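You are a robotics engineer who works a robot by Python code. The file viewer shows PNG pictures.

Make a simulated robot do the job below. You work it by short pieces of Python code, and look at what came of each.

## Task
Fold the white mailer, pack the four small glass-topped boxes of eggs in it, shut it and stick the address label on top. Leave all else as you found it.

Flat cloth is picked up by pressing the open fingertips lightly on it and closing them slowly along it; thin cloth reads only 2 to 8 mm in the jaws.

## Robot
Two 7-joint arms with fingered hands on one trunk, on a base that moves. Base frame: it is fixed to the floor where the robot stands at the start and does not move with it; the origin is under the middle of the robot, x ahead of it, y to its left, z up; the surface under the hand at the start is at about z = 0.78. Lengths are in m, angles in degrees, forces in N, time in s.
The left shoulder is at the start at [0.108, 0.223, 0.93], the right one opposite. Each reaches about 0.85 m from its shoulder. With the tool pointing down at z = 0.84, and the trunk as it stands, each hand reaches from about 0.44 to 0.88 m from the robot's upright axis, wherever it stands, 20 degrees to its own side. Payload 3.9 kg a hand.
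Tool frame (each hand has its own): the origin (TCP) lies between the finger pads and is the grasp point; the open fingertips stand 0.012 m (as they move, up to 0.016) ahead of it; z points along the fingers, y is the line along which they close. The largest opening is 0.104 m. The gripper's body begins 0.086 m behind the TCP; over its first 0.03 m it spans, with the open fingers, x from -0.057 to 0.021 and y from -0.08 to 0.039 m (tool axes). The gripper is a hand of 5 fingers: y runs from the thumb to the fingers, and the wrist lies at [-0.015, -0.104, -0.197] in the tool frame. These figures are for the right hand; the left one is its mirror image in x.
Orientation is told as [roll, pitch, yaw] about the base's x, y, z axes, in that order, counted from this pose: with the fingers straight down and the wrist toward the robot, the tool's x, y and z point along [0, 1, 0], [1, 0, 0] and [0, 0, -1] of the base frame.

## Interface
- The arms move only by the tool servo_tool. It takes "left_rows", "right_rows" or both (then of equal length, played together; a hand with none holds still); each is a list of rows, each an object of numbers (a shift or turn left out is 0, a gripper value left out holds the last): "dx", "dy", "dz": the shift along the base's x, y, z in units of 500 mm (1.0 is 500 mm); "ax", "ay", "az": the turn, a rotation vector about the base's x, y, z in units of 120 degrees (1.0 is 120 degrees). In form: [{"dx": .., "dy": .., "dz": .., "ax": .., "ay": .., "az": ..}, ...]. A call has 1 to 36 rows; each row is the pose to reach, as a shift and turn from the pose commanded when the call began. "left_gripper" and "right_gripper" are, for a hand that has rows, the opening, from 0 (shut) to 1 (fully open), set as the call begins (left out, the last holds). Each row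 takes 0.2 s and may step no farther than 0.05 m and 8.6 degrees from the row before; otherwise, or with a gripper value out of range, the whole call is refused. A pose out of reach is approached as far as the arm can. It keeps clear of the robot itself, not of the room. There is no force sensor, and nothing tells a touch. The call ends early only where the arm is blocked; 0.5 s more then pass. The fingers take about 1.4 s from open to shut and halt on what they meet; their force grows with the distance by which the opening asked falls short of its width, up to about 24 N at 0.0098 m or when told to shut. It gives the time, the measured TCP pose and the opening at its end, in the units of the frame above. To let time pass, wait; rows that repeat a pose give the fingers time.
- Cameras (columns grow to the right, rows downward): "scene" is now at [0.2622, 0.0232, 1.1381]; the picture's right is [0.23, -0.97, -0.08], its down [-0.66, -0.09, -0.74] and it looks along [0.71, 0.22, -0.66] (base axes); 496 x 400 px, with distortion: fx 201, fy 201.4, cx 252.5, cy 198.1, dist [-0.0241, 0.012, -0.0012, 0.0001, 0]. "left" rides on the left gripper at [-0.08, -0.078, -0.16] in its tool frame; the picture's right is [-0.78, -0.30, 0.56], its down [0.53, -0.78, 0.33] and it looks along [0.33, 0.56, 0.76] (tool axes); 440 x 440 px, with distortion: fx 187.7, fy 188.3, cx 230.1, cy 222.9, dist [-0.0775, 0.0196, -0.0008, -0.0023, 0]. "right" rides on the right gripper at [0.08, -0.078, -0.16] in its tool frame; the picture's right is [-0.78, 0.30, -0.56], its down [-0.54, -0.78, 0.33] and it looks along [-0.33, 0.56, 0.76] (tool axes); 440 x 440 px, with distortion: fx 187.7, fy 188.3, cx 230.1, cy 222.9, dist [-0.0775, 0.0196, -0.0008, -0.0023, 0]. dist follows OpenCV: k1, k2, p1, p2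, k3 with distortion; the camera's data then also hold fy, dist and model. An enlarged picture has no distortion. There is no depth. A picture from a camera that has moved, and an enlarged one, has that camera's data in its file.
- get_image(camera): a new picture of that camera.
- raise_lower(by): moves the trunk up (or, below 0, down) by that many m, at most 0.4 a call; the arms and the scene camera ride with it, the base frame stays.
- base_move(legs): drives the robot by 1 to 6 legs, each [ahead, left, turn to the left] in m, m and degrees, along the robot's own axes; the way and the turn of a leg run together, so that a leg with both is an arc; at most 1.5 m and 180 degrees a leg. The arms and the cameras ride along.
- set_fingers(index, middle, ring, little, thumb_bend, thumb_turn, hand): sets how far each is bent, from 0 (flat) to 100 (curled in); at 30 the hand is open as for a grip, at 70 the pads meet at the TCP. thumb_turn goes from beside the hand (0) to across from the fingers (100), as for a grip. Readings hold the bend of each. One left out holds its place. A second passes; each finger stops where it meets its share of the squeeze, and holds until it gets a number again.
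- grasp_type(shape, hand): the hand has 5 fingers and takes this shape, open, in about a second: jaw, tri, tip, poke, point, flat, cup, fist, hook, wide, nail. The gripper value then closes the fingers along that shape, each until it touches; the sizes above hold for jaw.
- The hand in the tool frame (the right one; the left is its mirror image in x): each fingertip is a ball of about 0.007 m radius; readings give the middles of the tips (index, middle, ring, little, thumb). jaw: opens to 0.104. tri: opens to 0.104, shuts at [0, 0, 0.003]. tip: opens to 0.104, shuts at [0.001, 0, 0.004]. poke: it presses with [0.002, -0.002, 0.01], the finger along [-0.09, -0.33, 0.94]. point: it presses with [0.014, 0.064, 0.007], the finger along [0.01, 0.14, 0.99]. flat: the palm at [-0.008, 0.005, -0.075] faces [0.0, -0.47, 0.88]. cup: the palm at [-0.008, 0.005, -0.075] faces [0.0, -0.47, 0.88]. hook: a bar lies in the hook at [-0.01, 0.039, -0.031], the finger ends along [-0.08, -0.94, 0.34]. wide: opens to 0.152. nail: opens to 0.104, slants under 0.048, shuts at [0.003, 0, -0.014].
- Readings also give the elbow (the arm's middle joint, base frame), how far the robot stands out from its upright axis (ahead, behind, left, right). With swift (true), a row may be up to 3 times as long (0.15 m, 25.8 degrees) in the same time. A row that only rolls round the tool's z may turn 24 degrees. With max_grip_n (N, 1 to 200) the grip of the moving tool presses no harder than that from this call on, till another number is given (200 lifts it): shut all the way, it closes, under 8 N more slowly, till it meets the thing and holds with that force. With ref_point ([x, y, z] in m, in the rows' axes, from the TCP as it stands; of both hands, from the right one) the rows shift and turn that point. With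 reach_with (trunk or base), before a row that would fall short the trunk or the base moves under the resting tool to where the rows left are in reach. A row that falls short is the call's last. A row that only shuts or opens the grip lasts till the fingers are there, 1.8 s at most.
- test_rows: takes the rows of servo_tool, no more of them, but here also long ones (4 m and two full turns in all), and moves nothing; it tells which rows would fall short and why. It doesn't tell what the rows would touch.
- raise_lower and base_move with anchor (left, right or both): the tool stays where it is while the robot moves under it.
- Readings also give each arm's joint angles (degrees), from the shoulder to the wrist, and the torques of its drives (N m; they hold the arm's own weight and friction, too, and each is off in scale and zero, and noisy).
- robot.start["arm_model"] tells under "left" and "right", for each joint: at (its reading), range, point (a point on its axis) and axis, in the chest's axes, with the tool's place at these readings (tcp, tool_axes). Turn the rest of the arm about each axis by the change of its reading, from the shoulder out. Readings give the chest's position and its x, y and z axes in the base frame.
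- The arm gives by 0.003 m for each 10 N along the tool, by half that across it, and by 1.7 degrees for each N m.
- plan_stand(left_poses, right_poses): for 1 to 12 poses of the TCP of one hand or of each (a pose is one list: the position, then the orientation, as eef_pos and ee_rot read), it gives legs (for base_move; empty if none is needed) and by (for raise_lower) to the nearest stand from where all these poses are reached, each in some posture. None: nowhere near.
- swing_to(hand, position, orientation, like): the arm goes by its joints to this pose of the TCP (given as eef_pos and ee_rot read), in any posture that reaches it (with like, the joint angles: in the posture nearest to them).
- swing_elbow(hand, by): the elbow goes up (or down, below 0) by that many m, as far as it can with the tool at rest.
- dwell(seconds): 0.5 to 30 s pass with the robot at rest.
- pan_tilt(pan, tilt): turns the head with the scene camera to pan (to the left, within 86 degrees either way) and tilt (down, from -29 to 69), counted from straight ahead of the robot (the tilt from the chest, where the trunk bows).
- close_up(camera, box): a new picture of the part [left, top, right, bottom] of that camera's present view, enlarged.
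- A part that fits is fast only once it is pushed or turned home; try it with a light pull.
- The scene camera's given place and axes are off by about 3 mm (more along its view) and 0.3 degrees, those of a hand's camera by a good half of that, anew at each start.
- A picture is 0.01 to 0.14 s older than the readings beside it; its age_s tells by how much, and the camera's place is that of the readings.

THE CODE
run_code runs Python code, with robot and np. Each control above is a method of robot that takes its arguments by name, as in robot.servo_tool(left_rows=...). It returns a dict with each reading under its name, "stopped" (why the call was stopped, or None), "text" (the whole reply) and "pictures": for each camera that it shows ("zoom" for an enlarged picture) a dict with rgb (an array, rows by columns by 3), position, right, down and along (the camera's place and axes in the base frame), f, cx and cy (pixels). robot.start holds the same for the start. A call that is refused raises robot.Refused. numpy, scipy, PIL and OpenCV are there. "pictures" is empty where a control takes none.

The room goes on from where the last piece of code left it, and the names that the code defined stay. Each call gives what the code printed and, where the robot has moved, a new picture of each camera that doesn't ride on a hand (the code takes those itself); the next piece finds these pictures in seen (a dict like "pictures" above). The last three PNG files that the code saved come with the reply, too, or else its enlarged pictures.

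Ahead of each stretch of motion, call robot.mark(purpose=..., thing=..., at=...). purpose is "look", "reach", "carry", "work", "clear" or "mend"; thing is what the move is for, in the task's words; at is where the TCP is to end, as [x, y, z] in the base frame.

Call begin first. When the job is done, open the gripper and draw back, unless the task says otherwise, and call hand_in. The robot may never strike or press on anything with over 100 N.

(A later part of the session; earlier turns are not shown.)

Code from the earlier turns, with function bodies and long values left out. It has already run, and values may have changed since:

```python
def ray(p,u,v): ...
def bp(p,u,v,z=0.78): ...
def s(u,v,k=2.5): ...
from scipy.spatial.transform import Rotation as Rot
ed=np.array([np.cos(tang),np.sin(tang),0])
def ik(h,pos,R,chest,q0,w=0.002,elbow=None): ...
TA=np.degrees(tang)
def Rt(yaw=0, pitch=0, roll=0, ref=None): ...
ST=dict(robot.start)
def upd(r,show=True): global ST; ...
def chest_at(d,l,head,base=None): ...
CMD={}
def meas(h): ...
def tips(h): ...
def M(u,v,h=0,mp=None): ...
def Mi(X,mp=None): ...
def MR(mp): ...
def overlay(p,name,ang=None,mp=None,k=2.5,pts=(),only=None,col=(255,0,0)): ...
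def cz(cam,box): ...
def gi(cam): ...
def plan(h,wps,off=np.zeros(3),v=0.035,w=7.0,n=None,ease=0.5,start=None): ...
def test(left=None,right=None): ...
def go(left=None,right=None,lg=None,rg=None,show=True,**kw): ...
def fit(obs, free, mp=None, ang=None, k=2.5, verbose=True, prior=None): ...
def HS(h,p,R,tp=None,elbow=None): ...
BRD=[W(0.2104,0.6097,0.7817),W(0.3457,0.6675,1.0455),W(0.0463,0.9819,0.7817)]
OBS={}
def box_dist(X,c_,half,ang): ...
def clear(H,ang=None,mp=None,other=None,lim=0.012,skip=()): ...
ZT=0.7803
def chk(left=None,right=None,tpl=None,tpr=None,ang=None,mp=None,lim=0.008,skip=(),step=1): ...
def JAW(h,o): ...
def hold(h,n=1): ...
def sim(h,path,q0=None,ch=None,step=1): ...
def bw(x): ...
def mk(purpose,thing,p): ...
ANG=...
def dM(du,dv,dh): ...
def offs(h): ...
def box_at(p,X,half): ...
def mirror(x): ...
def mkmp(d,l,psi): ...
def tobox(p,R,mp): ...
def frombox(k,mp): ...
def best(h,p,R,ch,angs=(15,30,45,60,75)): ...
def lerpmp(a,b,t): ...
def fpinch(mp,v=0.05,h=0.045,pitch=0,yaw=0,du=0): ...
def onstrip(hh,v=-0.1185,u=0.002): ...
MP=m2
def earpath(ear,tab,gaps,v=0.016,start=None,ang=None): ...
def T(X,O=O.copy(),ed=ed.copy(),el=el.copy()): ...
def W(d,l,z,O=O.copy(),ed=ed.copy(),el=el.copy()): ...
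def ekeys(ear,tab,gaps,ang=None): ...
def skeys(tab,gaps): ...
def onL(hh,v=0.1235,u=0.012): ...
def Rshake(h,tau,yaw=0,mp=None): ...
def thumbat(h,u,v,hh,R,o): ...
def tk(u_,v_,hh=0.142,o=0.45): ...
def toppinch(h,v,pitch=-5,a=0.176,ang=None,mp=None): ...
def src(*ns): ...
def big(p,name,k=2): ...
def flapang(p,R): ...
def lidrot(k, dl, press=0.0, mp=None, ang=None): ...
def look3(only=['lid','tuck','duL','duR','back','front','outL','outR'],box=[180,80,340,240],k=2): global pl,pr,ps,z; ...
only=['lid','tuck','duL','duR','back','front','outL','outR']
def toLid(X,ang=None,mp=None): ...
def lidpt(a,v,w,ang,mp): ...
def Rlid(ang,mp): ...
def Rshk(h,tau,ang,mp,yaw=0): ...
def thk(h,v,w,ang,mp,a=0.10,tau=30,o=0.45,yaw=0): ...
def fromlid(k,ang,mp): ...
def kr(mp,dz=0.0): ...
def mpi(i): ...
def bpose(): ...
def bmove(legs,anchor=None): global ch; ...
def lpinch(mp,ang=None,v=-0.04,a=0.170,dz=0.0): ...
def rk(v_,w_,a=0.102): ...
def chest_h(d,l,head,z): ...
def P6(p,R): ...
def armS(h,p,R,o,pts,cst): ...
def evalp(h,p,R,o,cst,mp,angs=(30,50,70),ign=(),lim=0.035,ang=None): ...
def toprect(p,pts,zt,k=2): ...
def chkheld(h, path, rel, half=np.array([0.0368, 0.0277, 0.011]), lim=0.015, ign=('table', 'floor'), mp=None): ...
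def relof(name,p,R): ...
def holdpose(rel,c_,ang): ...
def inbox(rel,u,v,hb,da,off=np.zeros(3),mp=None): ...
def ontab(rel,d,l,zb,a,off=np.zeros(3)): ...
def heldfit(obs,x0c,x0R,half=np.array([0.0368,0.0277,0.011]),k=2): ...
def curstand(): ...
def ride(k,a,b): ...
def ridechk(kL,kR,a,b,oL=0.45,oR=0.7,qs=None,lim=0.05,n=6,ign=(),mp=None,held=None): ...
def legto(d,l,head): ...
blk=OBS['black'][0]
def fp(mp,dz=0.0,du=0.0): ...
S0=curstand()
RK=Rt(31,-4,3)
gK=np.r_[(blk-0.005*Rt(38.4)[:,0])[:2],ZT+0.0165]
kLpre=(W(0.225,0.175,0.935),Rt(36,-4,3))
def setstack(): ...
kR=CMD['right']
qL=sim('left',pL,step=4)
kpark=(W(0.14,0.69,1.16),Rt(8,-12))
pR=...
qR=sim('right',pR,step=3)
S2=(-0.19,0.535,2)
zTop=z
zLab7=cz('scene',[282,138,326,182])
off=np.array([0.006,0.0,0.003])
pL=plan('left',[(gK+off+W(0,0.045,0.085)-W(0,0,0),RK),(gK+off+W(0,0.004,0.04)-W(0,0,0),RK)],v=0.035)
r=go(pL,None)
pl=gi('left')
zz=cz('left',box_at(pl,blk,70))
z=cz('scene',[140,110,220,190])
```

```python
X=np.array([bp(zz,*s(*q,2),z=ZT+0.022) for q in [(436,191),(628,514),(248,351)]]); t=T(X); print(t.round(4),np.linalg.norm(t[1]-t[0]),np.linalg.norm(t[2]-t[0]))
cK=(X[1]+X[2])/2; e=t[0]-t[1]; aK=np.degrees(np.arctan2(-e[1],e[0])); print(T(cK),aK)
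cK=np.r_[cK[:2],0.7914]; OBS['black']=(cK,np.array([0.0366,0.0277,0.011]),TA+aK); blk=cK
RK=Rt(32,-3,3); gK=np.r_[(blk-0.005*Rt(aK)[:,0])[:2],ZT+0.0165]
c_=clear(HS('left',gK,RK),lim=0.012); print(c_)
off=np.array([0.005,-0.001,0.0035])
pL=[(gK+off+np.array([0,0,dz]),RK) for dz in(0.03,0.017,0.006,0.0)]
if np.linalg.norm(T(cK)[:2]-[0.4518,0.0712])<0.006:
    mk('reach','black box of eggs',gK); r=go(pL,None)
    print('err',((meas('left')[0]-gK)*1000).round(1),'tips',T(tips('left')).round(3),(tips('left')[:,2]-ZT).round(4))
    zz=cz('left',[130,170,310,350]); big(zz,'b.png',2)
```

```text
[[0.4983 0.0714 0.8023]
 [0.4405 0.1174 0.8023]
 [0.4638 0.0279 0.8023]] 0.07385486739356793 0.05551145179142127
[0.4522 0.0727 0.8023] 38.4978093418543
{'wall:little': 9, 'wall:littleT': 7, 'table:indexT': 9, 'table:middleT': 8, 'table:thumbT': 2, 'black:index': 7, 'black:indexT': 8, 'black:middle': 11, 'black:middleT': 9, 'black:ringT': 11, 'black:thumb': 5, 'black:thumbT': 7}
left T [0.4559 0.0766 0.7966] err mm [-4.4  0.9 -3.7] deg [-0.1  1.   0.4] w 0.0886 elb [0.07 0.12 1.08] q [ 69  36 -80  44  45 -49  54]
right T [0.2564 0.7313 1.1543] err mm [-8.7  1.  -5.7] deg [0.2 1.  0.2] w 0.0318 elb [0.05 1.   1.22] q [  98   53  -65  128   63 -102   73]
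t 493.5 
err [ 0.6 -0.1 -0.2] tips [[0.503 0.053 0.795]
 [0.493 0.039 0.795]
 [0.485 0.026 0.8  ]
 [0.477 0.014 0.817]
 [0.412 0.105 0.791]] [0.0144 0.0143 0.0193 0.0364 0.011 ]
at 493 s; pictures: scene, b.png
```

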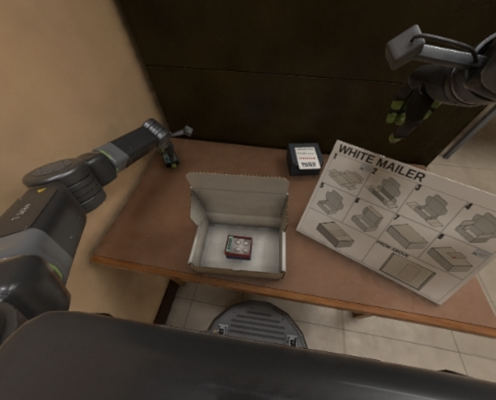

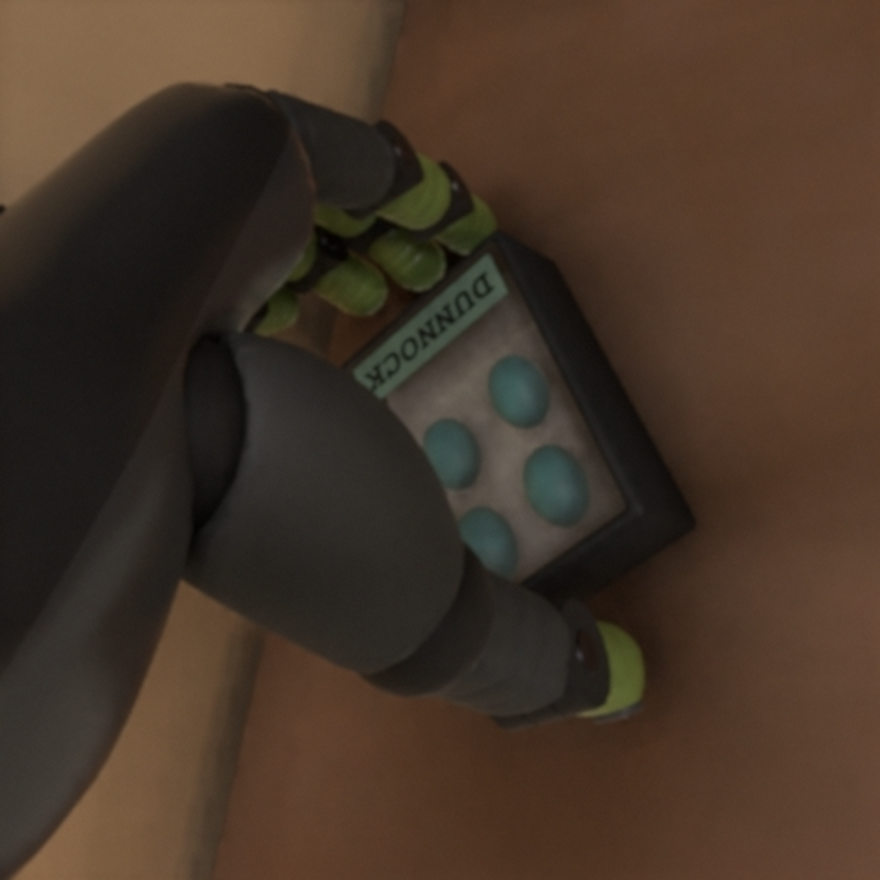

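```python
kL=CMD['left']
r=go([(kL[0]+np.array([0,0,-0.0015]),kL[1])]*4,None,lg=0.60,max_grip_n=10)
w_=ST['left_grip_width']; print(ST['left_fingertips'],(tips('left')[:,2]-ZT).round(4))
zz=cz('left',[130,170,310,350]); big(zz,'a.png',2)
if 0.066<w_<0.078:
    pm,Rm_=meas('left'); zK0=zz; pK0=(pm,Rm_); OBS.pop('black')
    kL=CMD['left']; kl=(W(0.476,0.25,0.935),Rt(21.5,-3,3))
    pL=plan('left',[(kL[0]+W(0,0.008,0.03)-W(0,0,0),kL[1]),(W(0.465,0.14,0.885),Rt(28,-3,3)),kl],v=0.033,w=6)
    mk('carry','black box of eggs',M(0,-0.071,0.015))
    r=go(pL,None)
    zz=cz('left',[130,170,310,350]); big(zz,'b.png',2)
    S2=curstand(); ridechk(CMD['left'],CMD['right'],S2,(-0.36,0.62,15),oL=0.68,oR=0.3,lim=0.06)
```

```text
left T [0.4561 0.0767 0.7962] err mm [-4.3  0.7 -2.6] deg [-0.1  1.   0.4] w 0.0686 elb [0.07 0.12 1.08] q [ 69  36 -80  44  45 -48  54]
right T [0.2563 0.7313 1.1543] err mm [-8.8  1.  -5.7] deg [0.2 1.  0.1] w 0.0318 elb [0.05 1.   1.22] q [  98   53  -65  128   63 -102   73]
t 494.7 
[[-0.0059, 0.0429, 0.0043], [0.0113, 0.0414, 0.004], [0.0265, 0.0396, 0.0001], [0.0423, 0.0391, -0.0122], [-0.0013, -0.0422, 0.0036]] [0.0128 0.014  0.0187 0.0318 0.0108]
left T [0.4696 0.2502 0.9349] err mm [-6.2  1.7 -0.1] deg [0.  1.  0.2] w 0.0676 elb [0.09 0.14 1.13] q [ 81  32 -79  67  45 -70  58]
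right T [0.2563 0.7318 1.1542] err mm [-8.9  0.6 -5.8] deg [0.2 1.  0.2] w 0.0318 elb [0.05 1.   1.22] q [  98   54  -65  128   63 -102   73]
t 497.1 
left [ 81.  31. -80.  65.  45. -69.  58.] 
right [  99.   52.  -66.  125.   61. -101.   72.] 
0.0 {}
0.2 {}
0.4 {}
0.6 {'left': [('tuck:wrist', 59), ('tuck:arm', 59)]}
0.8 {'left': [('tuck:wrist', 38)]}
1.0 {'left': [('tuck:wrist', 38), ('tuck:cam', 38)]}
at 497 s; pictures: scene, a.png, b.png
```

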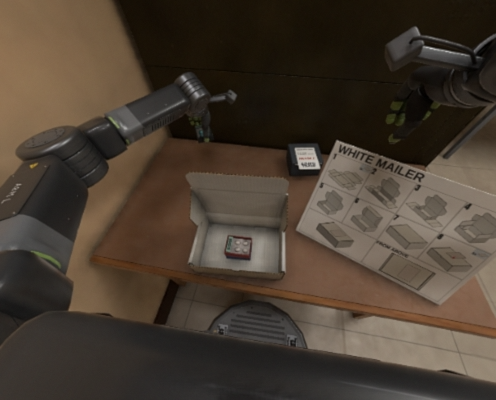

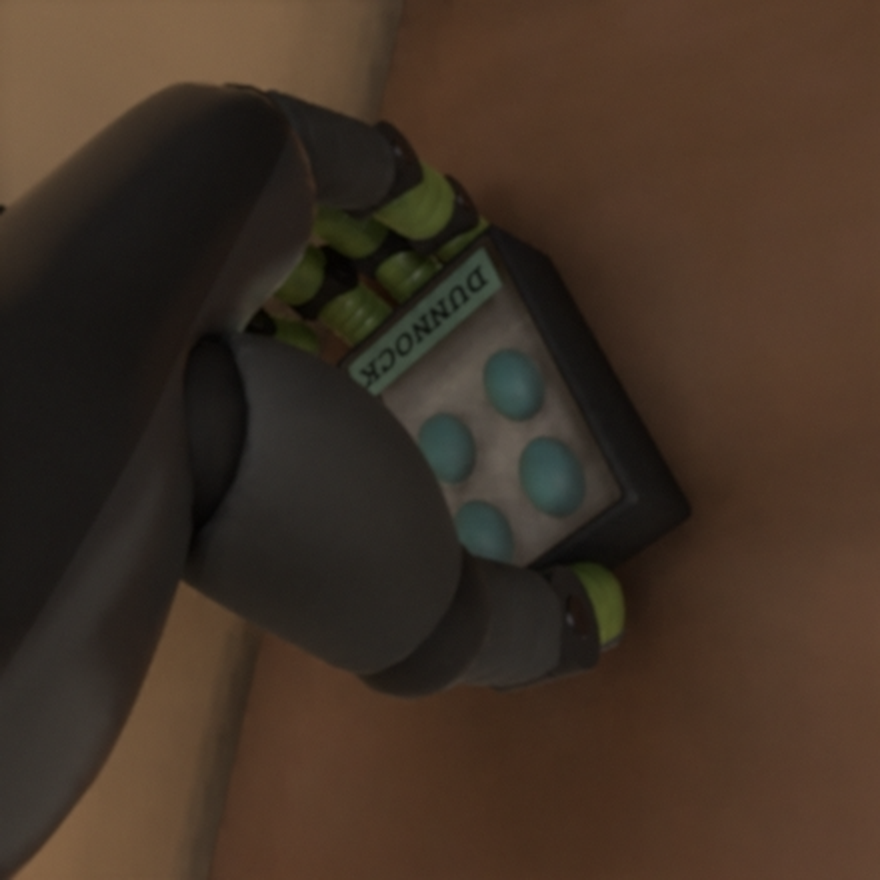

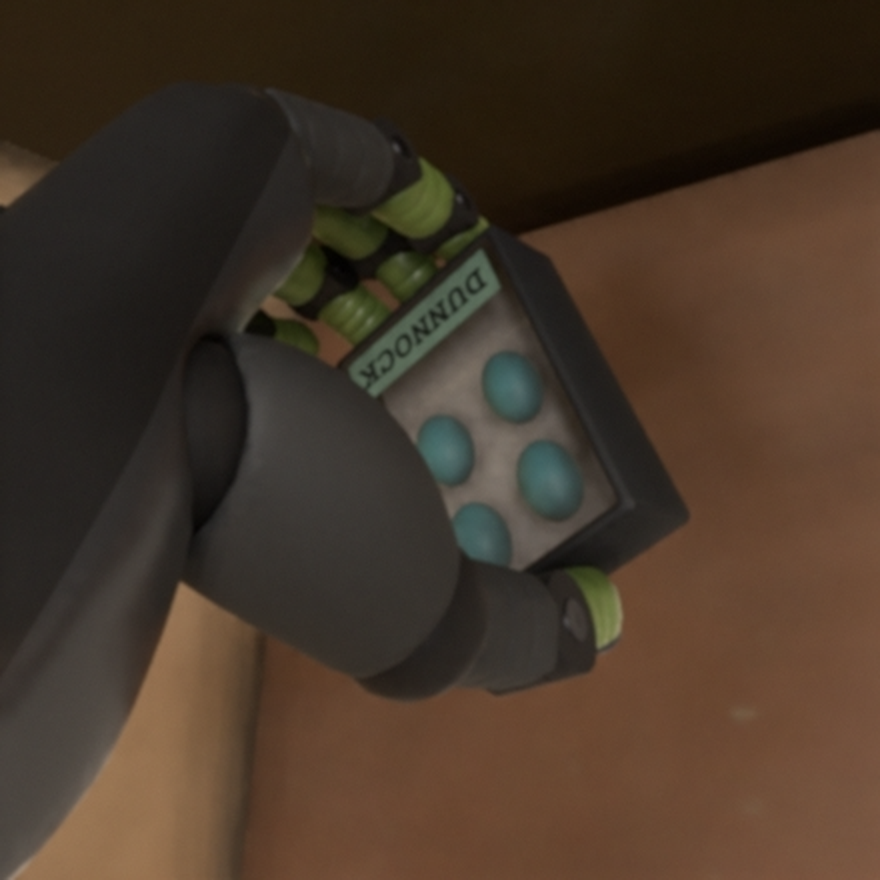

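```python
X=np.array([bp(zK0,*s(*q,2),z=ZT+0.022) for q in [(491,222),(641,500),(338,364)]]); t=T(X); e=t[0]-t[1]; aK=np.degrees(np.arctan2(-e[1],e[0])); cK=np.r_[((X[1]+X[2])/2)[:2],0.7914]; print(T(cK),aK)
relK=(pK0[1].T@(cK-pK0[0]),pK0[1].T@Rot.from_euler('z',TA+aK,degrees=True).as_matrix()); print(relK[0])
mk('carry','black box of eggs',M(0,-0.071,0.015))
r=bmove([legto(-0.37,0.625,16)])
ps=gi('scene'); z=cz('scene',[200,130,330,260]); overlay(z,'a.png',k=2,only=only)
obs=[(zTop,'lid',(0.3158,0.1155),(319,198),2),(zTop,'lid',(0.3158,-0.1155),(824,231),2),(zTop,'duL',(0.286,0.1806),(310,356),2),(zTop,'duL',(0.2268,0.1806),(348,396),2),(zTop,'duR',(0.286,-0.1806),(823,397),2),(zTop,'duR',(0.2268,-0.1806),(804,432),2),(zTop,'outL',(-0.0828,0.2005,-0.003),(302,595),2),(zTop,'outR',(-0.0828,-0.2005,-0.003),(813,641),2),(zTop,'front',(-0.0815,-0.1236,-0.003),(794,680),2),(zTop,'floor',(0.080,0.118),(414,389),2),(zTop,'floor',(0.080,-0.118),(780,413),2)]
m_,a_=fit(obs,['x','y','a','lid','duL','duR']); MP.update(m_); ANG.update(a_)
Xs=toprect(zTop,[(511,444),(639,458),(629,556),(494,538)],0.7836+0.044); print(Mi(Xs).round(4)); setstack()
off=np.array([0.005,-0.001,0.003])
wps=[ontab(relK,0.12,0.20,0.895,28,off),inbox(relK,-0.088,0.17,0.098,10,off),inbox(relK,-0.097,0.08,0.098,4,off),inbox(relK,-0.075,-0.02,0.096,3,off),inbox(relK,-0.022,-0.052,0.078,3,off),inbox(relK,-0.010,-0.064,0.054,3,off)]
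pL=plan('left',wps,v=0.035,w=6); print(len(pL))
pF=[inbox(relK,-0.006,-0.069,hb,3) for hb in(0.04,0.02,0.0)]
chk(pL+pF,None,JAW('left',0.68),None,lim=0.018,skip=('floor','feR','beR','outR')); chkheld('left',pL+pF,relK,lim=0.015); sim('left',pL,step=3); test(pL,None)
```

```text
[0.4521 0.0719 0.7914] 39.1713777664115
[ 0.0059 -0.0009  0.0051]
left T [0.2063 0.1893 0.934 ] err mm [-6.4  0.2 -1. ] deg [-0.3  1.   0.2] w 0.0676 elb [-0.18  0.18  1.13] q [ 81  32 -79  67  45 -70  58]
right T [0.1106 0.7075 1.1554] err mm [-8.8 -1.5 -4.6] deg [-0.1  0.9  0.2] w 0.0318 elb [-0.02  1.02  1.21] q [  98   54  -65  128   63 -102   73]
t 499.4 
base T [-0.3685  0.6277] head rel 16.0 stopped None
{'x': 498.4, 'y': 152.2, 'a': -11.9, 'lid': 16.2, 'duL': 91.7, 'duR': 88.3} res [-2.2  1.1  2.4  1.2  0.3  1.  -0.2 -2.1 -0.6 -1.   0.9 -3.1 -1.4  1.6  1.7  0.6 -2.2  1.8  0.7 -2.4  0.7 -0.9] centreT [0.1167 0.4456 0.7836] rel 4.9
[[0.1362, 0.4021], [0.1399, 0.4765], [0.0827, 0.4809], [0.0802, 0.4063]] len [0.0745 0.0574 0.0746 0.0561] ang [ -87.1 -175.6   91.9    4.4] centre [0.1097 0.4414 0.8276]
[[ 0.0231  0.0418  0.044 ]
 [ 0.0205 -0.0327  0.044 ]
 [-0.0369 -0.0322  0.044 ]
 [-0.033   0.0422  0.044 ]]
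16
0 {'L': {'tuck:cam': 8}}
1 {'L': {'tuck:cam': 0}}
13 {'L': {'front:thumbT': 18}}
16 {'L': {'duR:palm': 16}}
17 {'L': {'duR:palm': 16, 'red:ringT': 17, 'red:littleT': 13}}
18 {'L': {'table:indexT': 9, 'table:middleT': 10, 'table:ringT': 15, 'table:thumb': 18, 'table:thumbT': 7, 'blue:ringT': 16, 'blue:littleT': 14, 'red:ringT': 17, 'red:little': 8, 'red:littleT': 9}}
end q {'left': array([ 65.,  15., -90.,  90.,  26., -70.,  71.]), 'right': array([  98.,   53.,  -66.,  126.,   61., -102.,   72.])}
15 {'red:held': 13}
16 {'red:held': 6}
17 {'blue:held': 6, 'red:held': 6}
18 {'blue:held': 6, 'red:held': 6}
0 [ 80.  35. -80.  71.  45. -69.  58.] [-0.19  0.17  1.13] 
3 [ 75.  50. -81.  98.  45. -66.  56.] [-0.27  0.12  1.12] 
6 [ 71.  58. -83. 119.  40. -67.  61.] [-0.31  0.1   1.12] 
9 [ 71.  45. -84. 123.  36. -76.  67.] [-0.25  0.13  1.1 ] 
12 [ 72.  27. -86. 114.  34. -83.  71.] [-0.18  0.2   1.08] 
15 [ 70.  16. -87.  95.  32. -75.  69.] [-0.15  0.25  1.07] 
min elbow l 0.099
every row is in reach
left fingertips at the last pose, as now bent (base frame): [[0.512, 0.069, 0.852], [0.516, 0.085, 0.853], [0.518, 0.101, 0.858], [0.521, 0.115, 0.871], [0.432, 0.097, 0.852]]
at 499 s; pictures: scene, a.png
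```

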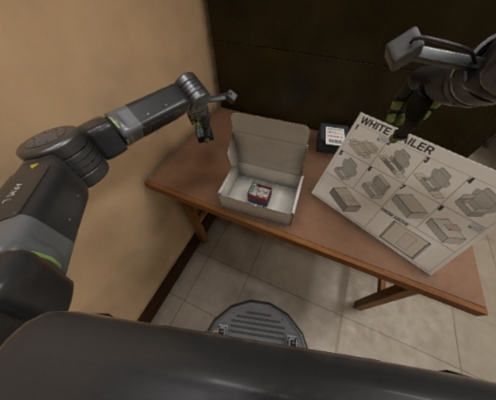

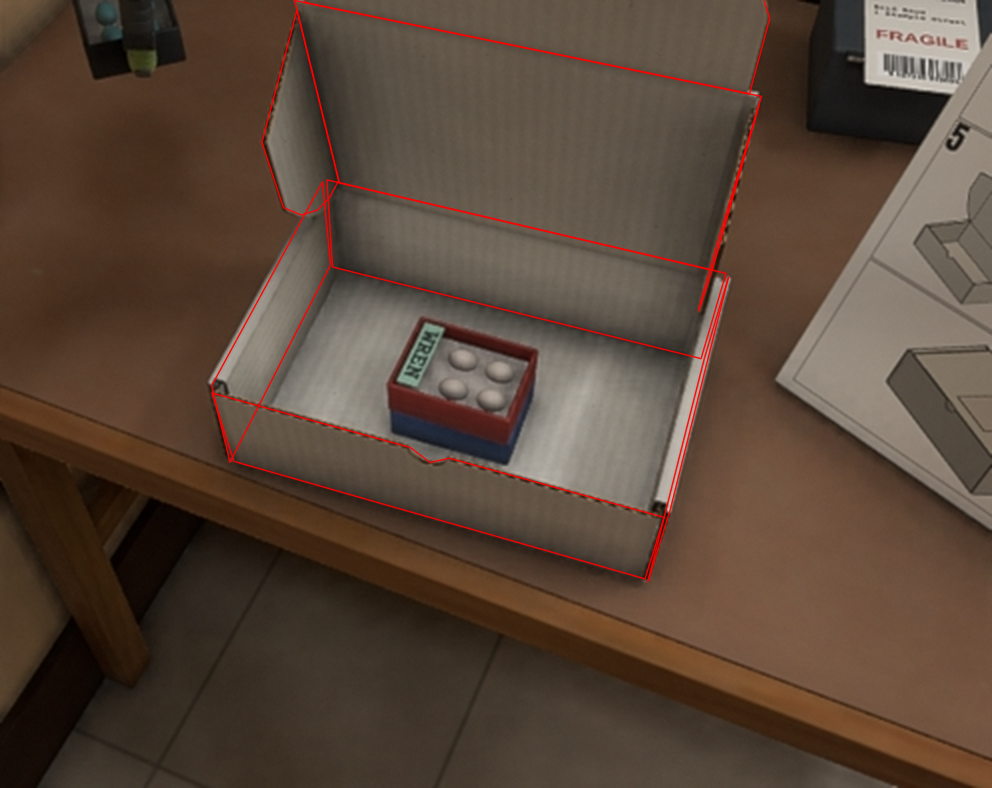

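```python
OBS['blue']=(M(-0.006,0.004,0.011),np.array([0.0368,0.0277,0.011]),MP['a']+90); OBS['red']=(M(-0.0065,0.0045,0.033),np.array([0.0368,0.0277,0.011]),MP['a']+90)
wps=[ontab(relK,0.175,0.185,0.955,36,off),ontab(relK,0.10,0.195,0.962,28,off),ontab(relK,0.03,0.245,0.93,18,off),inbox(relK,-0.099,0.09,0.105,4,off),inbox(relK,-0.075,-0.02,0.096,2,off),inbox(relK,-0.022,-0.052,0.078,1,off),inbox(relK,-0.010,-0.064,0.054,1,off)]
pL=plan('left',wps,v=0.035,w=6); print(len(pL))
chk(pL,None,JAW('left',0.68),None,lim=0.025,skip=('floor','feR','beR','outR')); chkheld('left',pL,relK,lim=0.015); sim('left',pL,step=3)
```

```text
17
8 {'L': {'duL:index': 22, 'duL:middle': 25}}
9 {'L': {'duL:middle': 24}}
14 {'L': {'front:thumbT': 18}}
15 {'L': {'front:thumbT': 25, 'lid:middle': 23, 'lid:ring': 23}}
16 {'L': {'lid:middle': 19, 'lid:ring': 20, 'duR:palm': 20, 'duR:index': 24}}
end q {'left': array([ 70.,  17., -87.,  96.,  32., -74.,  67.]), 'right': array([  98.,   53.,  -66.,  126.,   61., -102.,   72.])}
16 {'red:held': 13}
0 [ 82.  34. -79.  69.  46. -70.  56.] [-0.19  0.17  1.14] 
3 [ 82.  51. -77.  96.  52. -73.  52.] [-0.27  0.11  1.15] 
6 [ 76.  60. -79. 117.  48. -70.  56.] [-0.32  0.09  1.14] 
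9 [ 72.  51. -83. 124.  39. -74.  64.] [-0.28  0.12  1.11] 
12 [ 72.  33. -85. 118.  35. -81.  70.] [-0.2   0.18  1.09] 
15 [ 71.  19. -86.  99.  33. -76.  67.] [-0.15  0.24  1.07] 
16 [ 70.  17. -87.  96.  32. -74.  67.] [-0.15  0.25  1.07] 
min elbow l 0.094
at 499 s; pictures: none, as the robot has not moved
```

```python
r=go(pL,None)
pm,Rm_=meas('left'); print(Mi(pm+Rm_@relK[0])-[0,0,0.011],Rot.from_matrix(MR(MP).T@Rm_@relK[1]).as_euler('ZYX',degrees=True))
z=cz('scene',[220,150,310,240]); big(z,'a.png',2); zz=cz('left',[110,150,350,390]); overlay(zz,'b.png',k=2,only=['floor','back','front','inL','inR'])
```

```text
left T [0.1113 0.5148 0.8564] err mm [-5.9  3.   0. ] deg [0.3 1.  0.5] w 0.0676 elb [-0.15  0.25  1.07] q [ 70  17 -87  97  33 -75  67]
right T [0.111  0.7084 1.1542] err mm [-8.7 -2.5 -5.8] deg [-0.   0.9  0.3] w 0.0318 elb [-0.02  1.02  1.22] q [  98   54  -65  128   63 -102   73]
t 504.0 
[-0.0115 -0.0622  0.057 ] [1.5081 0.993  0.1183]
at 504 s; pictures: scene, a.png, b.png
```

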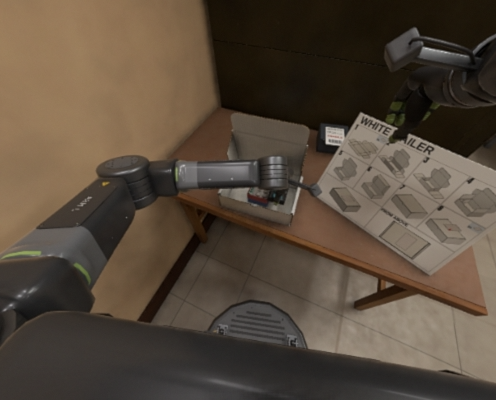

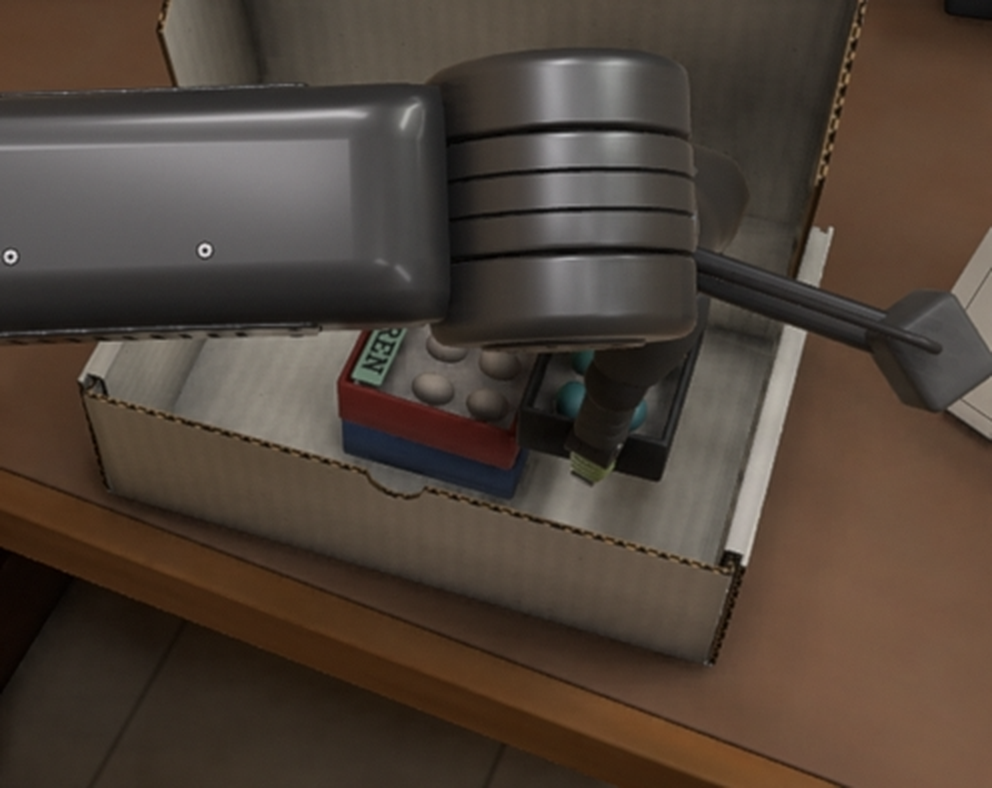

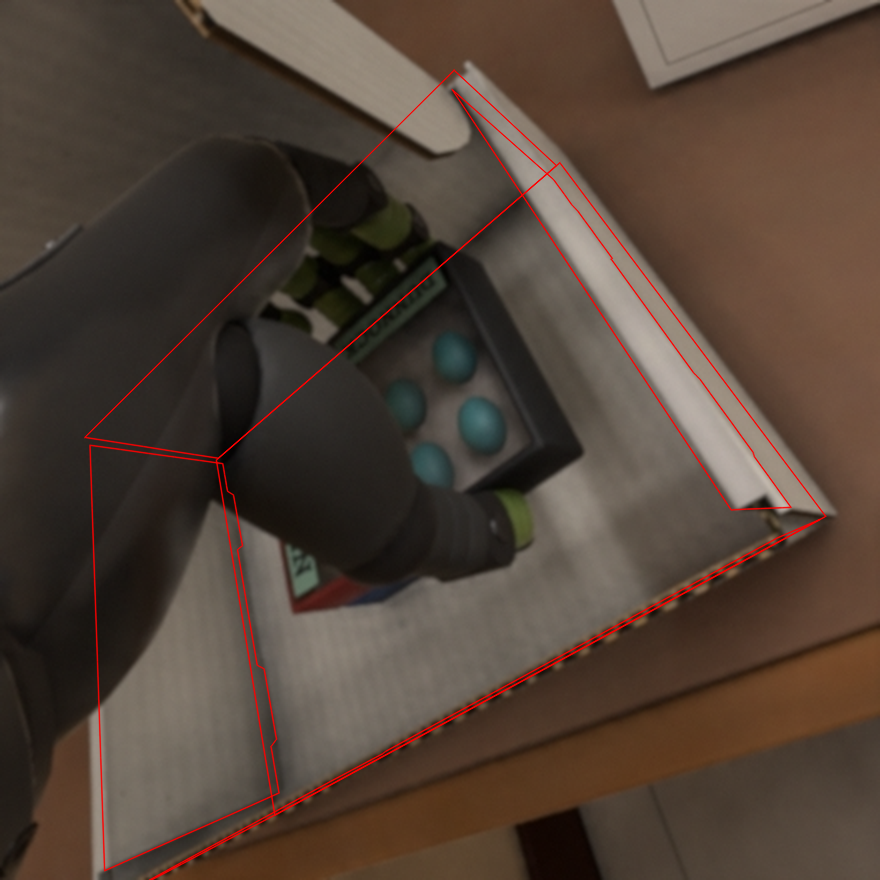

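```python
a=Mi(bp(z,*s(521,446,2),z=0.7836+0.057)); b=Mi(bp(z,*s(517,430,2),z=0.7836+0.044)); c_=Mi(bp(z,*s(660,481,2),z=0.7836+0.057)); print(a,b,c_)
gap=b[1]-a[1]; dv=-(0.0075-gap); print('gap',gap,'dv',dv)
kL=CMD['left']; du=0.004; dh=-0.0565
Q=Rot.from_euler('z',-1,degrees=True).as_matrix()
if -0.012<dv<0.002:
    pL=[(kL[0]+dM(du*min(1,5*t),dv*min(1,8*t),dh*t),Q@kL[1]) for t in(0.06,0.17,0.36,0.58,0.78,0.91,0.97,1.0)]
    r=go(pL,None); pm,Rm_=meas('left'); print(Mi(pm+Rm_@relK[0])-[0,0,0.011])
    z=cz('scene',[220,150,310,240]); big(z,'a.png',2); zz=cz('left',[110,150,350,390]); big(zz,'b.png',2)
```

```text
[-0.0468 -0.0363  0.057 ] [-0.0311 -0.0309  0.044 ] [-0.0458 -0.0896  0.057 ]
gap 0.0053988727951550484 dv -0.0021011272048449513
left T [0.1133 0.5177 0.7996] err mm [-8.4  2.5 -0.3] deg [0.5 1.2 0.5] w 0.0693 elb [-0.16  0.26  1.04] q [ 66  16 -90  91  28 -69  68]
right T [0.111  0.7085 1.1543] err mm [-8.7 -2.6 -5.7] deg [-0.   0.9  0.3] w 0.0318 elb [-0.02  1.02  1.21] q [  98   53  -65  128   63 -102   73]
t 506.1 
[-0.0097 -0.0653  0.0002]
at 506 s; pictures: scene, a.png, b.png
```

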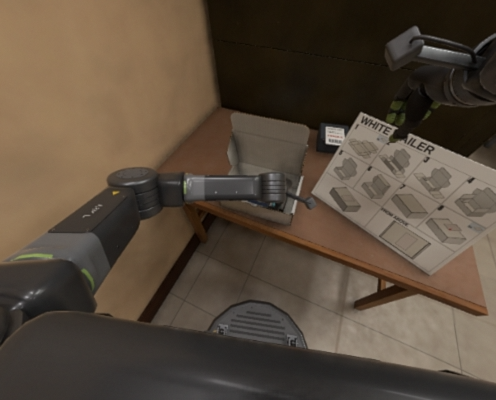

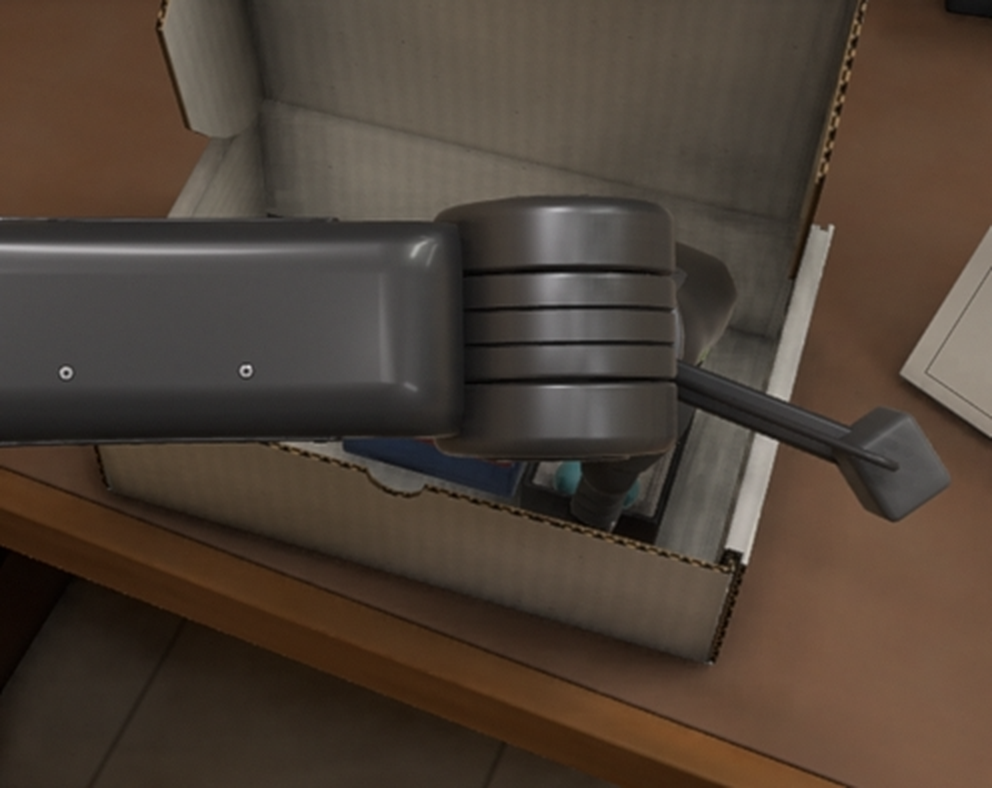

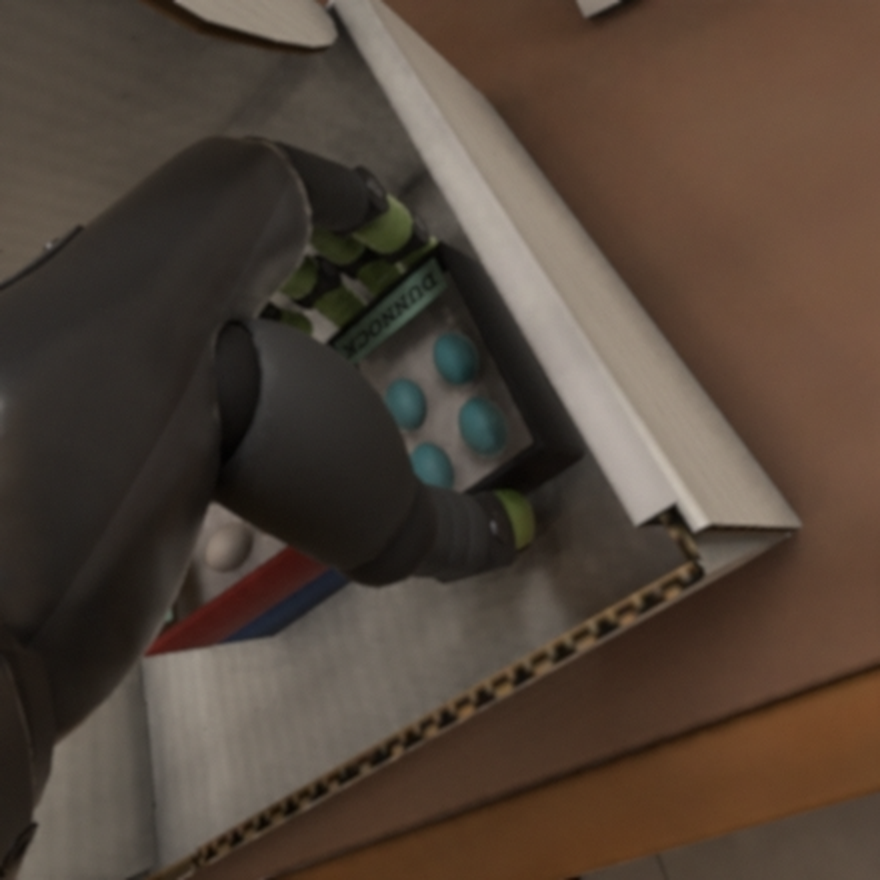

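```python
OBS['black']=(M(-0.0097,-0.0653,0.011),np.array([0.0366,0.0277,0.011]),MP['a']+0.5)
kL=CMD['left']; kparkL=(W(0.06,0.26,1.155),Rt(5,-12))
pL=hold('left',2)+plan('left',[(kL[0]+dM(0,0.002,0.04),kL[1]),(kL[0]+dM(-0.010,0.008,0.078),kL[1]),(kL[0]+dM(-0.06,0.04,0.11),kL[1]),(W(0.02,0.38,1.0),Rt(3,-8)),(W(0.04,0.29,1.11),Rt(5,-11)),kparkL],v=0.04)
print(len(pL)); chk(pL,None,JAW('left',0.82),None,lim=0.018,skip=('floor','feR','beR','outR')); sim('left',pL,step=3)
```

```text
16
0 {'L': {'table:indexT': 10, 'table:middleT': 11, 'table:ringT': 16, 'table:thumbT': 7, 'black:index': 13, 'black:indexT': 14, 'black:middleT': 16, 'black:thumb': -4, 'black:thumbT': -3}}
1 {'L': {'table:indexT': 10, 'table:middleT': 11, 'table:ringT': 16, 'table:thumbT': 7, 'black:index': 13, 'black:indexT': 14, 'black:middleT': 16, 'black:thumb': -4, 'black:thumbT': -3}}
2 {'L': {'black:indexT': 16, 'black:thumb': 12, 'black:thumbT': 2}}
3 {'L': {'lid:middle': 16, 'lid:ring': 17}}
end q {'left': array([ 93.,  58., -64., 111.,  68., -78.,  41.]), 'right': array([  99.,   52.,  -66.,  126.,   61., -102.,   72.])}
0 [ 66.  16. -90.  90.  27. -67.  67.] [-0.16  0.26  1.04] 
3 [ 70.  18. -87.  96.  33. -73.  66.] [-0.15  0.25  1.07] 
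6 [ 74.  31. -83. 118.  38. -82.  68.] [-0.19  0.18  1.1 ] 
9 [ 78.  49. -76. 130.  45. -80.  66.] [-0.26  0.12  1.13] 
12 [ 86.  58. -68. 124.  59. -77.  54.] [-0.3   0.1   1.17] 
15 [ 93.  58. -64. 111.  68. -78.  41.] [-0.31  0.1   1.2 ] 
min elbow l 0.094
at 506 s; pictures: none, as the robot has not moved
```

```python
mk('clear','black box of eggs',kparkL[0])
r=go(pL,None,lg=0.82,max_grip_n=200)
z=cz('scene',[200,130,330,260]); overlay(z,'a.png',k=2,only=only); zPk=z
mk('look','floor beside the table',CMD['right'][0])
r=upd(robot.pan_tilt(pan=-72,tilt=48),False)
ps=gi('scene'); big(ps,'b.png',2)
```

```text
left T [0.0521 0.2608 1.1551] err mm [-7.8  1.6  0.1] deg [0.  1.  0.2] w 0.0857 elb [-0.31  0.1   1.2 ] q [ 94  59 -64 112  70 -80  42]
right T [0.1107 0.7064 1.1545] err mm [-8.4 -0.5 -5.5] deg [-0.1  0.9  0.2] w 0.0318 elb [-0.02  1.02  1.21] q [  99   53  -65  127   63 -102   72]
t 511.4
at 513 s; pictures: scene, a.png, b.png
```

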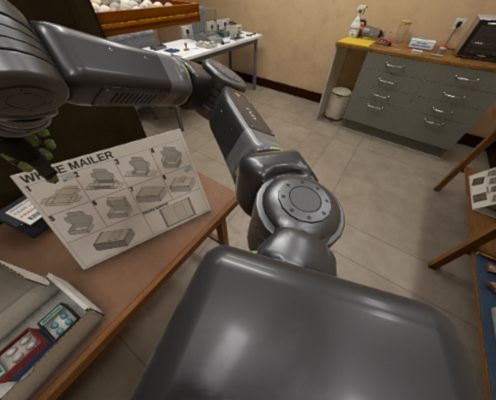

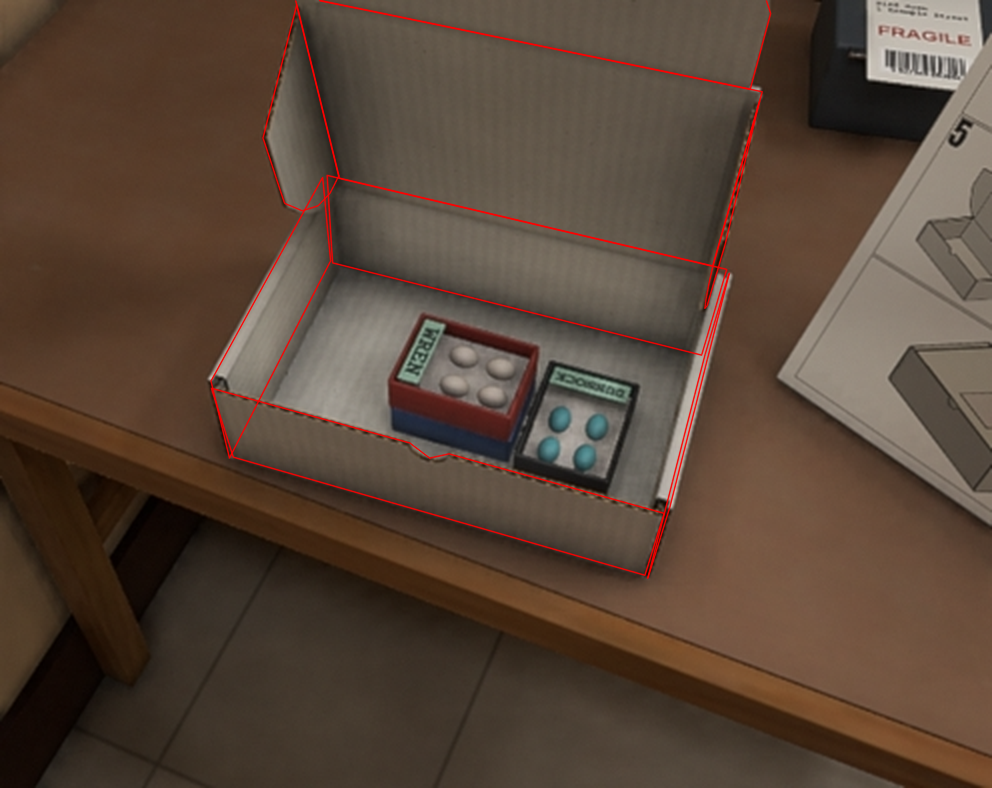

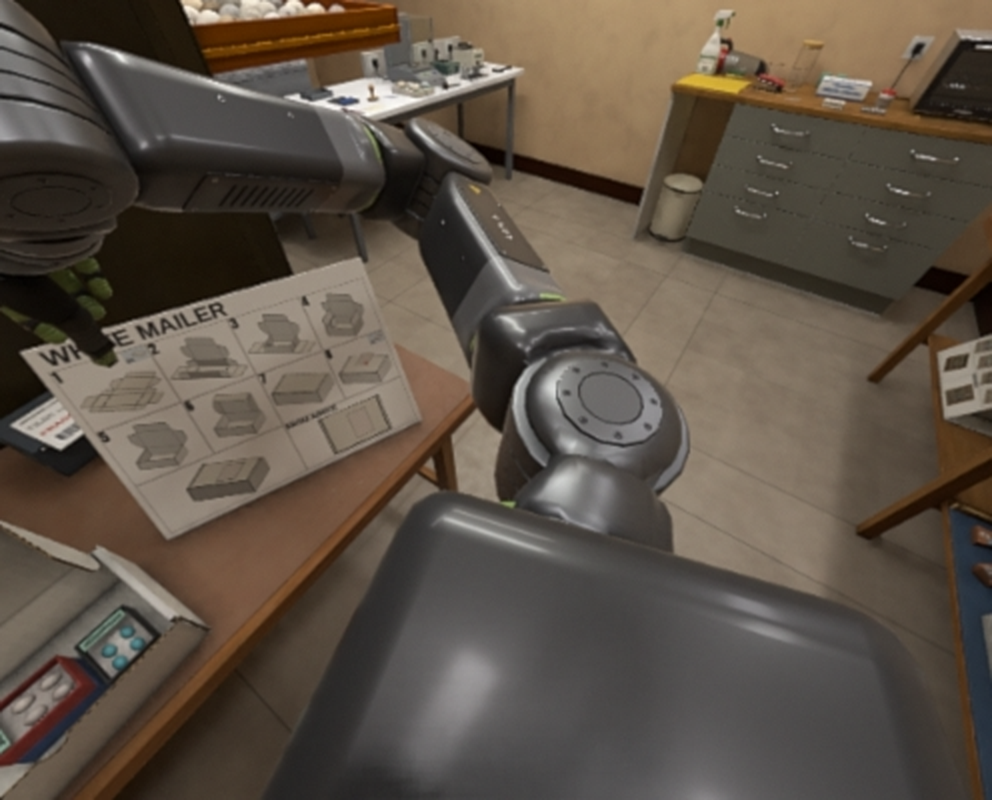

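```python
for nm,q in [('rear leg1',(864,535)),('rear leg2',(873,380)),('counter L',(637,240)),('counter R',(884,318)),('white leg',(364,261)),('white leg2',(309,238))]: print(nm,T(bp(ps,*s(*q,2),z=0.0)).round(2))
for zz_ in(0.5,0.75): print('rear table edge',zz_,[T(bp(ps,*s(*q,2),z=zz_)).round(2) for q in[(945,510),(975,790),(930,340)]])
print('table corner',T(bp(ps,*s(472,383,2),z=ZT)).round(3),'board BR',T(bp(ps,*s(422,421,2),z=ZT)).round(3),'board TR',T(bp(ps,*s(361,257,2),z=1.046)).round(3))
o_,d_=ray(ps,*s(397,25,2)); print('drawer tip if at d=0.65',T(o_+d_*((0.65-T(o_)[0])/(d_@ed))).round(2)); o_,d_=ray(ps,*s(210,70,2)); print(T(o_+d_*((0.62-T(o_)[0])/(d_@ed))).round(2))
yel=OBS['yellow'][0]; print(ST['stands out'])
for st in [(0.03,1.44,65),(0.05,1.46,70),(0.0,1.42,58),(0.08,1.47,75)]:
    cst=chest_at(st[0],st[1],TA+st[2])
    for roll,pit in((0,-3),(10,-3)):
        R=Rt(42.5,pit,roll); g=np.r_[(yel+0.005*Rt(42.5)[:,0])[:2],ZT+0.017]; b=best('right',g,R,cst,angs=(40,80))
        print(st,roll,{a:(v[0].round(0),T(v[3][3]).round(2)) for a,v in b.items()},evalp('right',g,R,0.86,cst,MP,ign=('yellow','rear:i','rear:m','rear:r','rear:l'),lim=0.12,angs=(40,80)))
print(robot.plan_stand(right_poses=[P6(g,R)])['text'][:300])
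```

```text
rear leg1 [-1.14  1.92  0.  ]
rear leg2 [-1.13  2.87  0.  ]
counter L [0.36 3.49 0.  ]
counter R [-1.17  3.51  0.  ]
white leg [1.68 2.15 0.  ]
white leg2 [2.2  2.14 0.  ]
rear table edge 0.5 [array([-1.01,  1.66,  0.5 ]), array([-1.  ,  1.08,  0.5 ]), array([-1.01,  2.44,  0.5 ])]
rear table edge 0.75 [array([-0.81,  1.39,  0.75]), array([-0.81,  0.97,  0.75]), array([-0.81,  1.95,  0.75])]
table corner [0.035 1.132 0.78 ] board BR [0.053 0.999 0.78 ] board TR [0.187 1.055 1.046]
drawer tip if at d=0.65 [0.65 1.67 1.24]
[0.62 1.16 1.22]
[0.573, 0.369, 0.569, 0.547]
(0.03, 1.44, 65) 0 {40: (array([ 59.,   7., -41.,  41.,   7., -60.,  51.]), array([0.38, 1.27, 1.01])), 80: (array([ 66.,  12., -68.,  41.,  27., -57.,  61.]), array([0.41, 1.27, 1.05]))} {40: (40, 'rear:palm', 53), 80: (40, 'rear:palm', 53)}
(0.03, 1.44, 65) 10 {40: (array([ 55.,  12., -39.,  48.,  14., -55.,  52.]), array([0.4, 1.3, 1. ])), 80: (array([ 63.,  18., -66.,  48.,  30., -51.,  65.]), array([0.43, 1.3 , 1.04]))} {40: (48, 'rear:palm', 44), 80: (48, 'rear:palm', 44)}
(0.05, 1.46, 70) 0 {40: (array([ 57.,  10., -40.,  44.,   6., -63.,  54.]), array([0.4 , 1.28, 1.01])), 80: (array([ 65.,  16., -67.,  44.,  25., -60.,  65.]), array([0.43, 1.27, 1.04]))} {40: (44, 'rear:palm', 53), 80: (44, 'rear:palm', 53)}
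(0.05, 1.46, 70) 10 {40: (array([ 53.,  15., -37.,  52.,  12., -58.,  55.]), array([0.42, 1.3 , 0.99])), 80: (array([ 62.,  22., -65.,  52.,  28., -54.,  69.]), array([0.45, 1.3 , 1.03]))} {40: (51, 'rear:palm', 44), 80: (51, 'rear:palm', 44)}
(0.0, 1.42, 58) 0 {40: (array([ 64.,  -1., -43.,  27.,  10., -52.,  45.]), array([0.34, 1.26, 1.04])), 80: (array([ 68.,   2., -65.,  27.,  28., -50.,  52.]), array([0.35, 1.26, 1.06]))} {40: (26, 'rear:palm', 53), 80: (26, 'rear:palm', 53)}
(0.0, 1.42, 58) 10 {40: (array([ 60.,   5., -40.,  36.,  17., -49.,  44.]), array([0.36, 1.29, 1.02])), 80: (array([ 65.,   9., -63.,  36.,  32., -46.,  53.]), array([0.38, 1.29, 1.04]))} {40: (36, 'rear:palm', 44), 80: (36, 'rear:palm', 44)}
(0.08, 1.47, 75) 0 {40: (array([ 53.,  14., -38.,  53.,   4., -69.,  57.]), array([0.43, 1.28, 0.99])), 80: (array([ 63.,  21., -66.,  53.,  24., -66.,  71.]), array([0.47, 1.27, 1.04]))} {40: (52, 'rear:palm', 53), 80: (52, 'rear:palm', 53)}
(0.08, 1.47, 75) 10 {40: (array([ 49.,  18., -35.,  59.,   9., -63.,  60.]), array([0.45, 1.3 , 0.98])), 80: (array([ 59.,  27., -64.,  59.,  26., -59.,  75.]), array([0.49, 1.3 , 1.03]))} {40: (59, 'rear:palm', 44), 80: (59, 'rear:palm', 44)}
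legs: [[0.225, -0.075, 0.0]]
by: -0.1
at 513 s; pictures: scene
```

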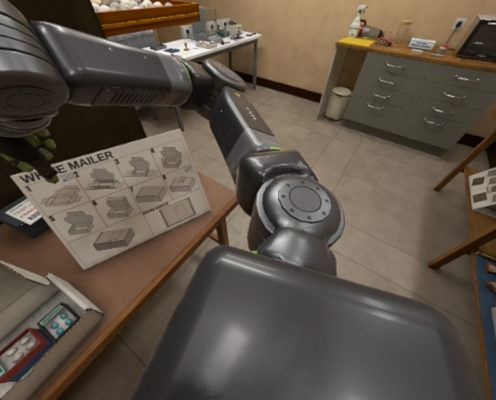

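```python
o_,d_=ray(ps,*s(443,450,2)); print('leg',T(o_+d_*((0.06-T(o_)[0])/(d_@ed))).round(2))
BRD[2]=W(0.050,0.995,0.782)
OBS['drawer']=(W(0.9,1.42,1.22),np.array([0.3,0.29,0.09]),TA)
def clear2(H,**kw):
    c_=clear(H,**kw); n,X,r_=H; t=T(X); c_={k:v for k,v in c_.items() if not k.startswith('rear')}
    d_=box_dist(X,W(0.9,0.5,1.0),np.array([0.3,0.66,1.0]),TA)-r_; i=np.argmin(d_)
    if d_[i]<kw.get('lim',0.012): c_['cabinet:'+n[i]]=int(d_[i]*1000)
    return c_
def arcst(a,b,t):
    pa,pb=W(a[0],a[1],0),W(b[0],b[1],0); th=np.radians(b[2]-a[2]); v=Rot.from_euler('z',-th/2).as_matrix()@(pb-pa)/np.sinc(th/2/np.pi)
    p=pa+Rot.from_euler('z',th*t/2).as_matrix()@v*t*np.sinc(th*t/2/np.pi); return (*T(p)[:2],a[2]+(b[2]-a[2])*t)
def route(kL,kR,sts,qs,oL=0.82,oR=0.86,lim=0.08,n=5):
    a0=sts[0]; c0=chest_at(a0[0],a0[1],TA+a0[2]); E={}
    for h,k in(('left',kL),('right',kR)): E[h]=ik(h,k[0],k[1],c0,qs[h])[3]
    for a,b in zip(sts[:-1],sts[1:]):
        for t in np.linspace(0,1,n+1)[1:]:
            st=arcst(a,b,t); cst=chest_at(st[0],st[1],TA+st[2]); o={}
            for h,k,op in(('left',kL,oL),('right',kR,oR)):
                k2=ride(k,a0,st); pts=np.array([ride((x,np.eye(3)),a0,st)[0] for x in E[h]]); c_=clear2(armS(h,*k2,op,pts,cst),lim=lim)
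                if c_: o[h]=sorted(c_.items(),key=lambda kv:kv[1])[:1]
            print(np.round(st,2),'corner %.2f leg %.2f'%(np.hypot(st[0]-0,st[1]-1.135),np.hypot(st[0]-0.06,st[1]-1.07)),o)
SA=curstand(); SB=(-0.37,1.30,22); SY=(0.05,1.46,69)
kT=ride((W(0.45,0.93,1.135),Rt(42.5,-5,4)),SY,SA); print(T(kT[0]))
pR=plan('right',[kT],v=0.035); qR=sim('right',pR,step=9)
route(CMD['left'],kT,[SA,SB,SY],dict(left=np.array(ST['left_joint angles']),right=qR)); test(None,pR)
```

```text
leg [0.06 1.05 0.62]
[0.2956 0.6284 1.135 ]
0 [  98.   51.  -67.  122.   60. -101.   72.] [-0.02  1.01  1.21] 
6 [ 98.  27. -73.  75.  51. -92.  68.] [0.03 0.88 1.22] 
min elbow l 0.882
[-0.37  0.76 17.18] corner 0.53 leg 0.53 {}
[-0.38  0.9  18.39] corner 0.45 leg 0.47 {'right': [('board:thumbT', 77)]}
[-0.38  1.03 19.59] corner 0.39 leg 0.44 {'right': [('board:thumbT', 74)]}
[-0.38  1.17 20.8 ] corner 0.38 leg 0.45 {}
[-0.37  1.3  22.  ] corner 0.41 leg 0.49 {}
[-0.3   1.36 31.4 ] corner 0.37 leg 0.46 {}
[-0.22  1.41 40.8 ] corner 0.35 leg 0.44 {}
[-0.13  1.44 50.2 ] corner 0.33 leg 0.42 {}
[-0.04  1.46 59.6 ] corner 0.32 leg 0.40 {}
[ 0.05  1.46 69.  ] corner 0.33 leg 0.39 {'right': [('drawer:arm', 46)]}
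every row is in reach
right fingertips at the last pose, as now bent (base frame): [[0.632, -0.081, 1.128], [0.624, -0.096, 1.127], [0.616, -0.112, 1.13], [0.61, -0.126, 1.141], [0.587, -0.065, 1.125]]
at 513 s; pictures: scene
```

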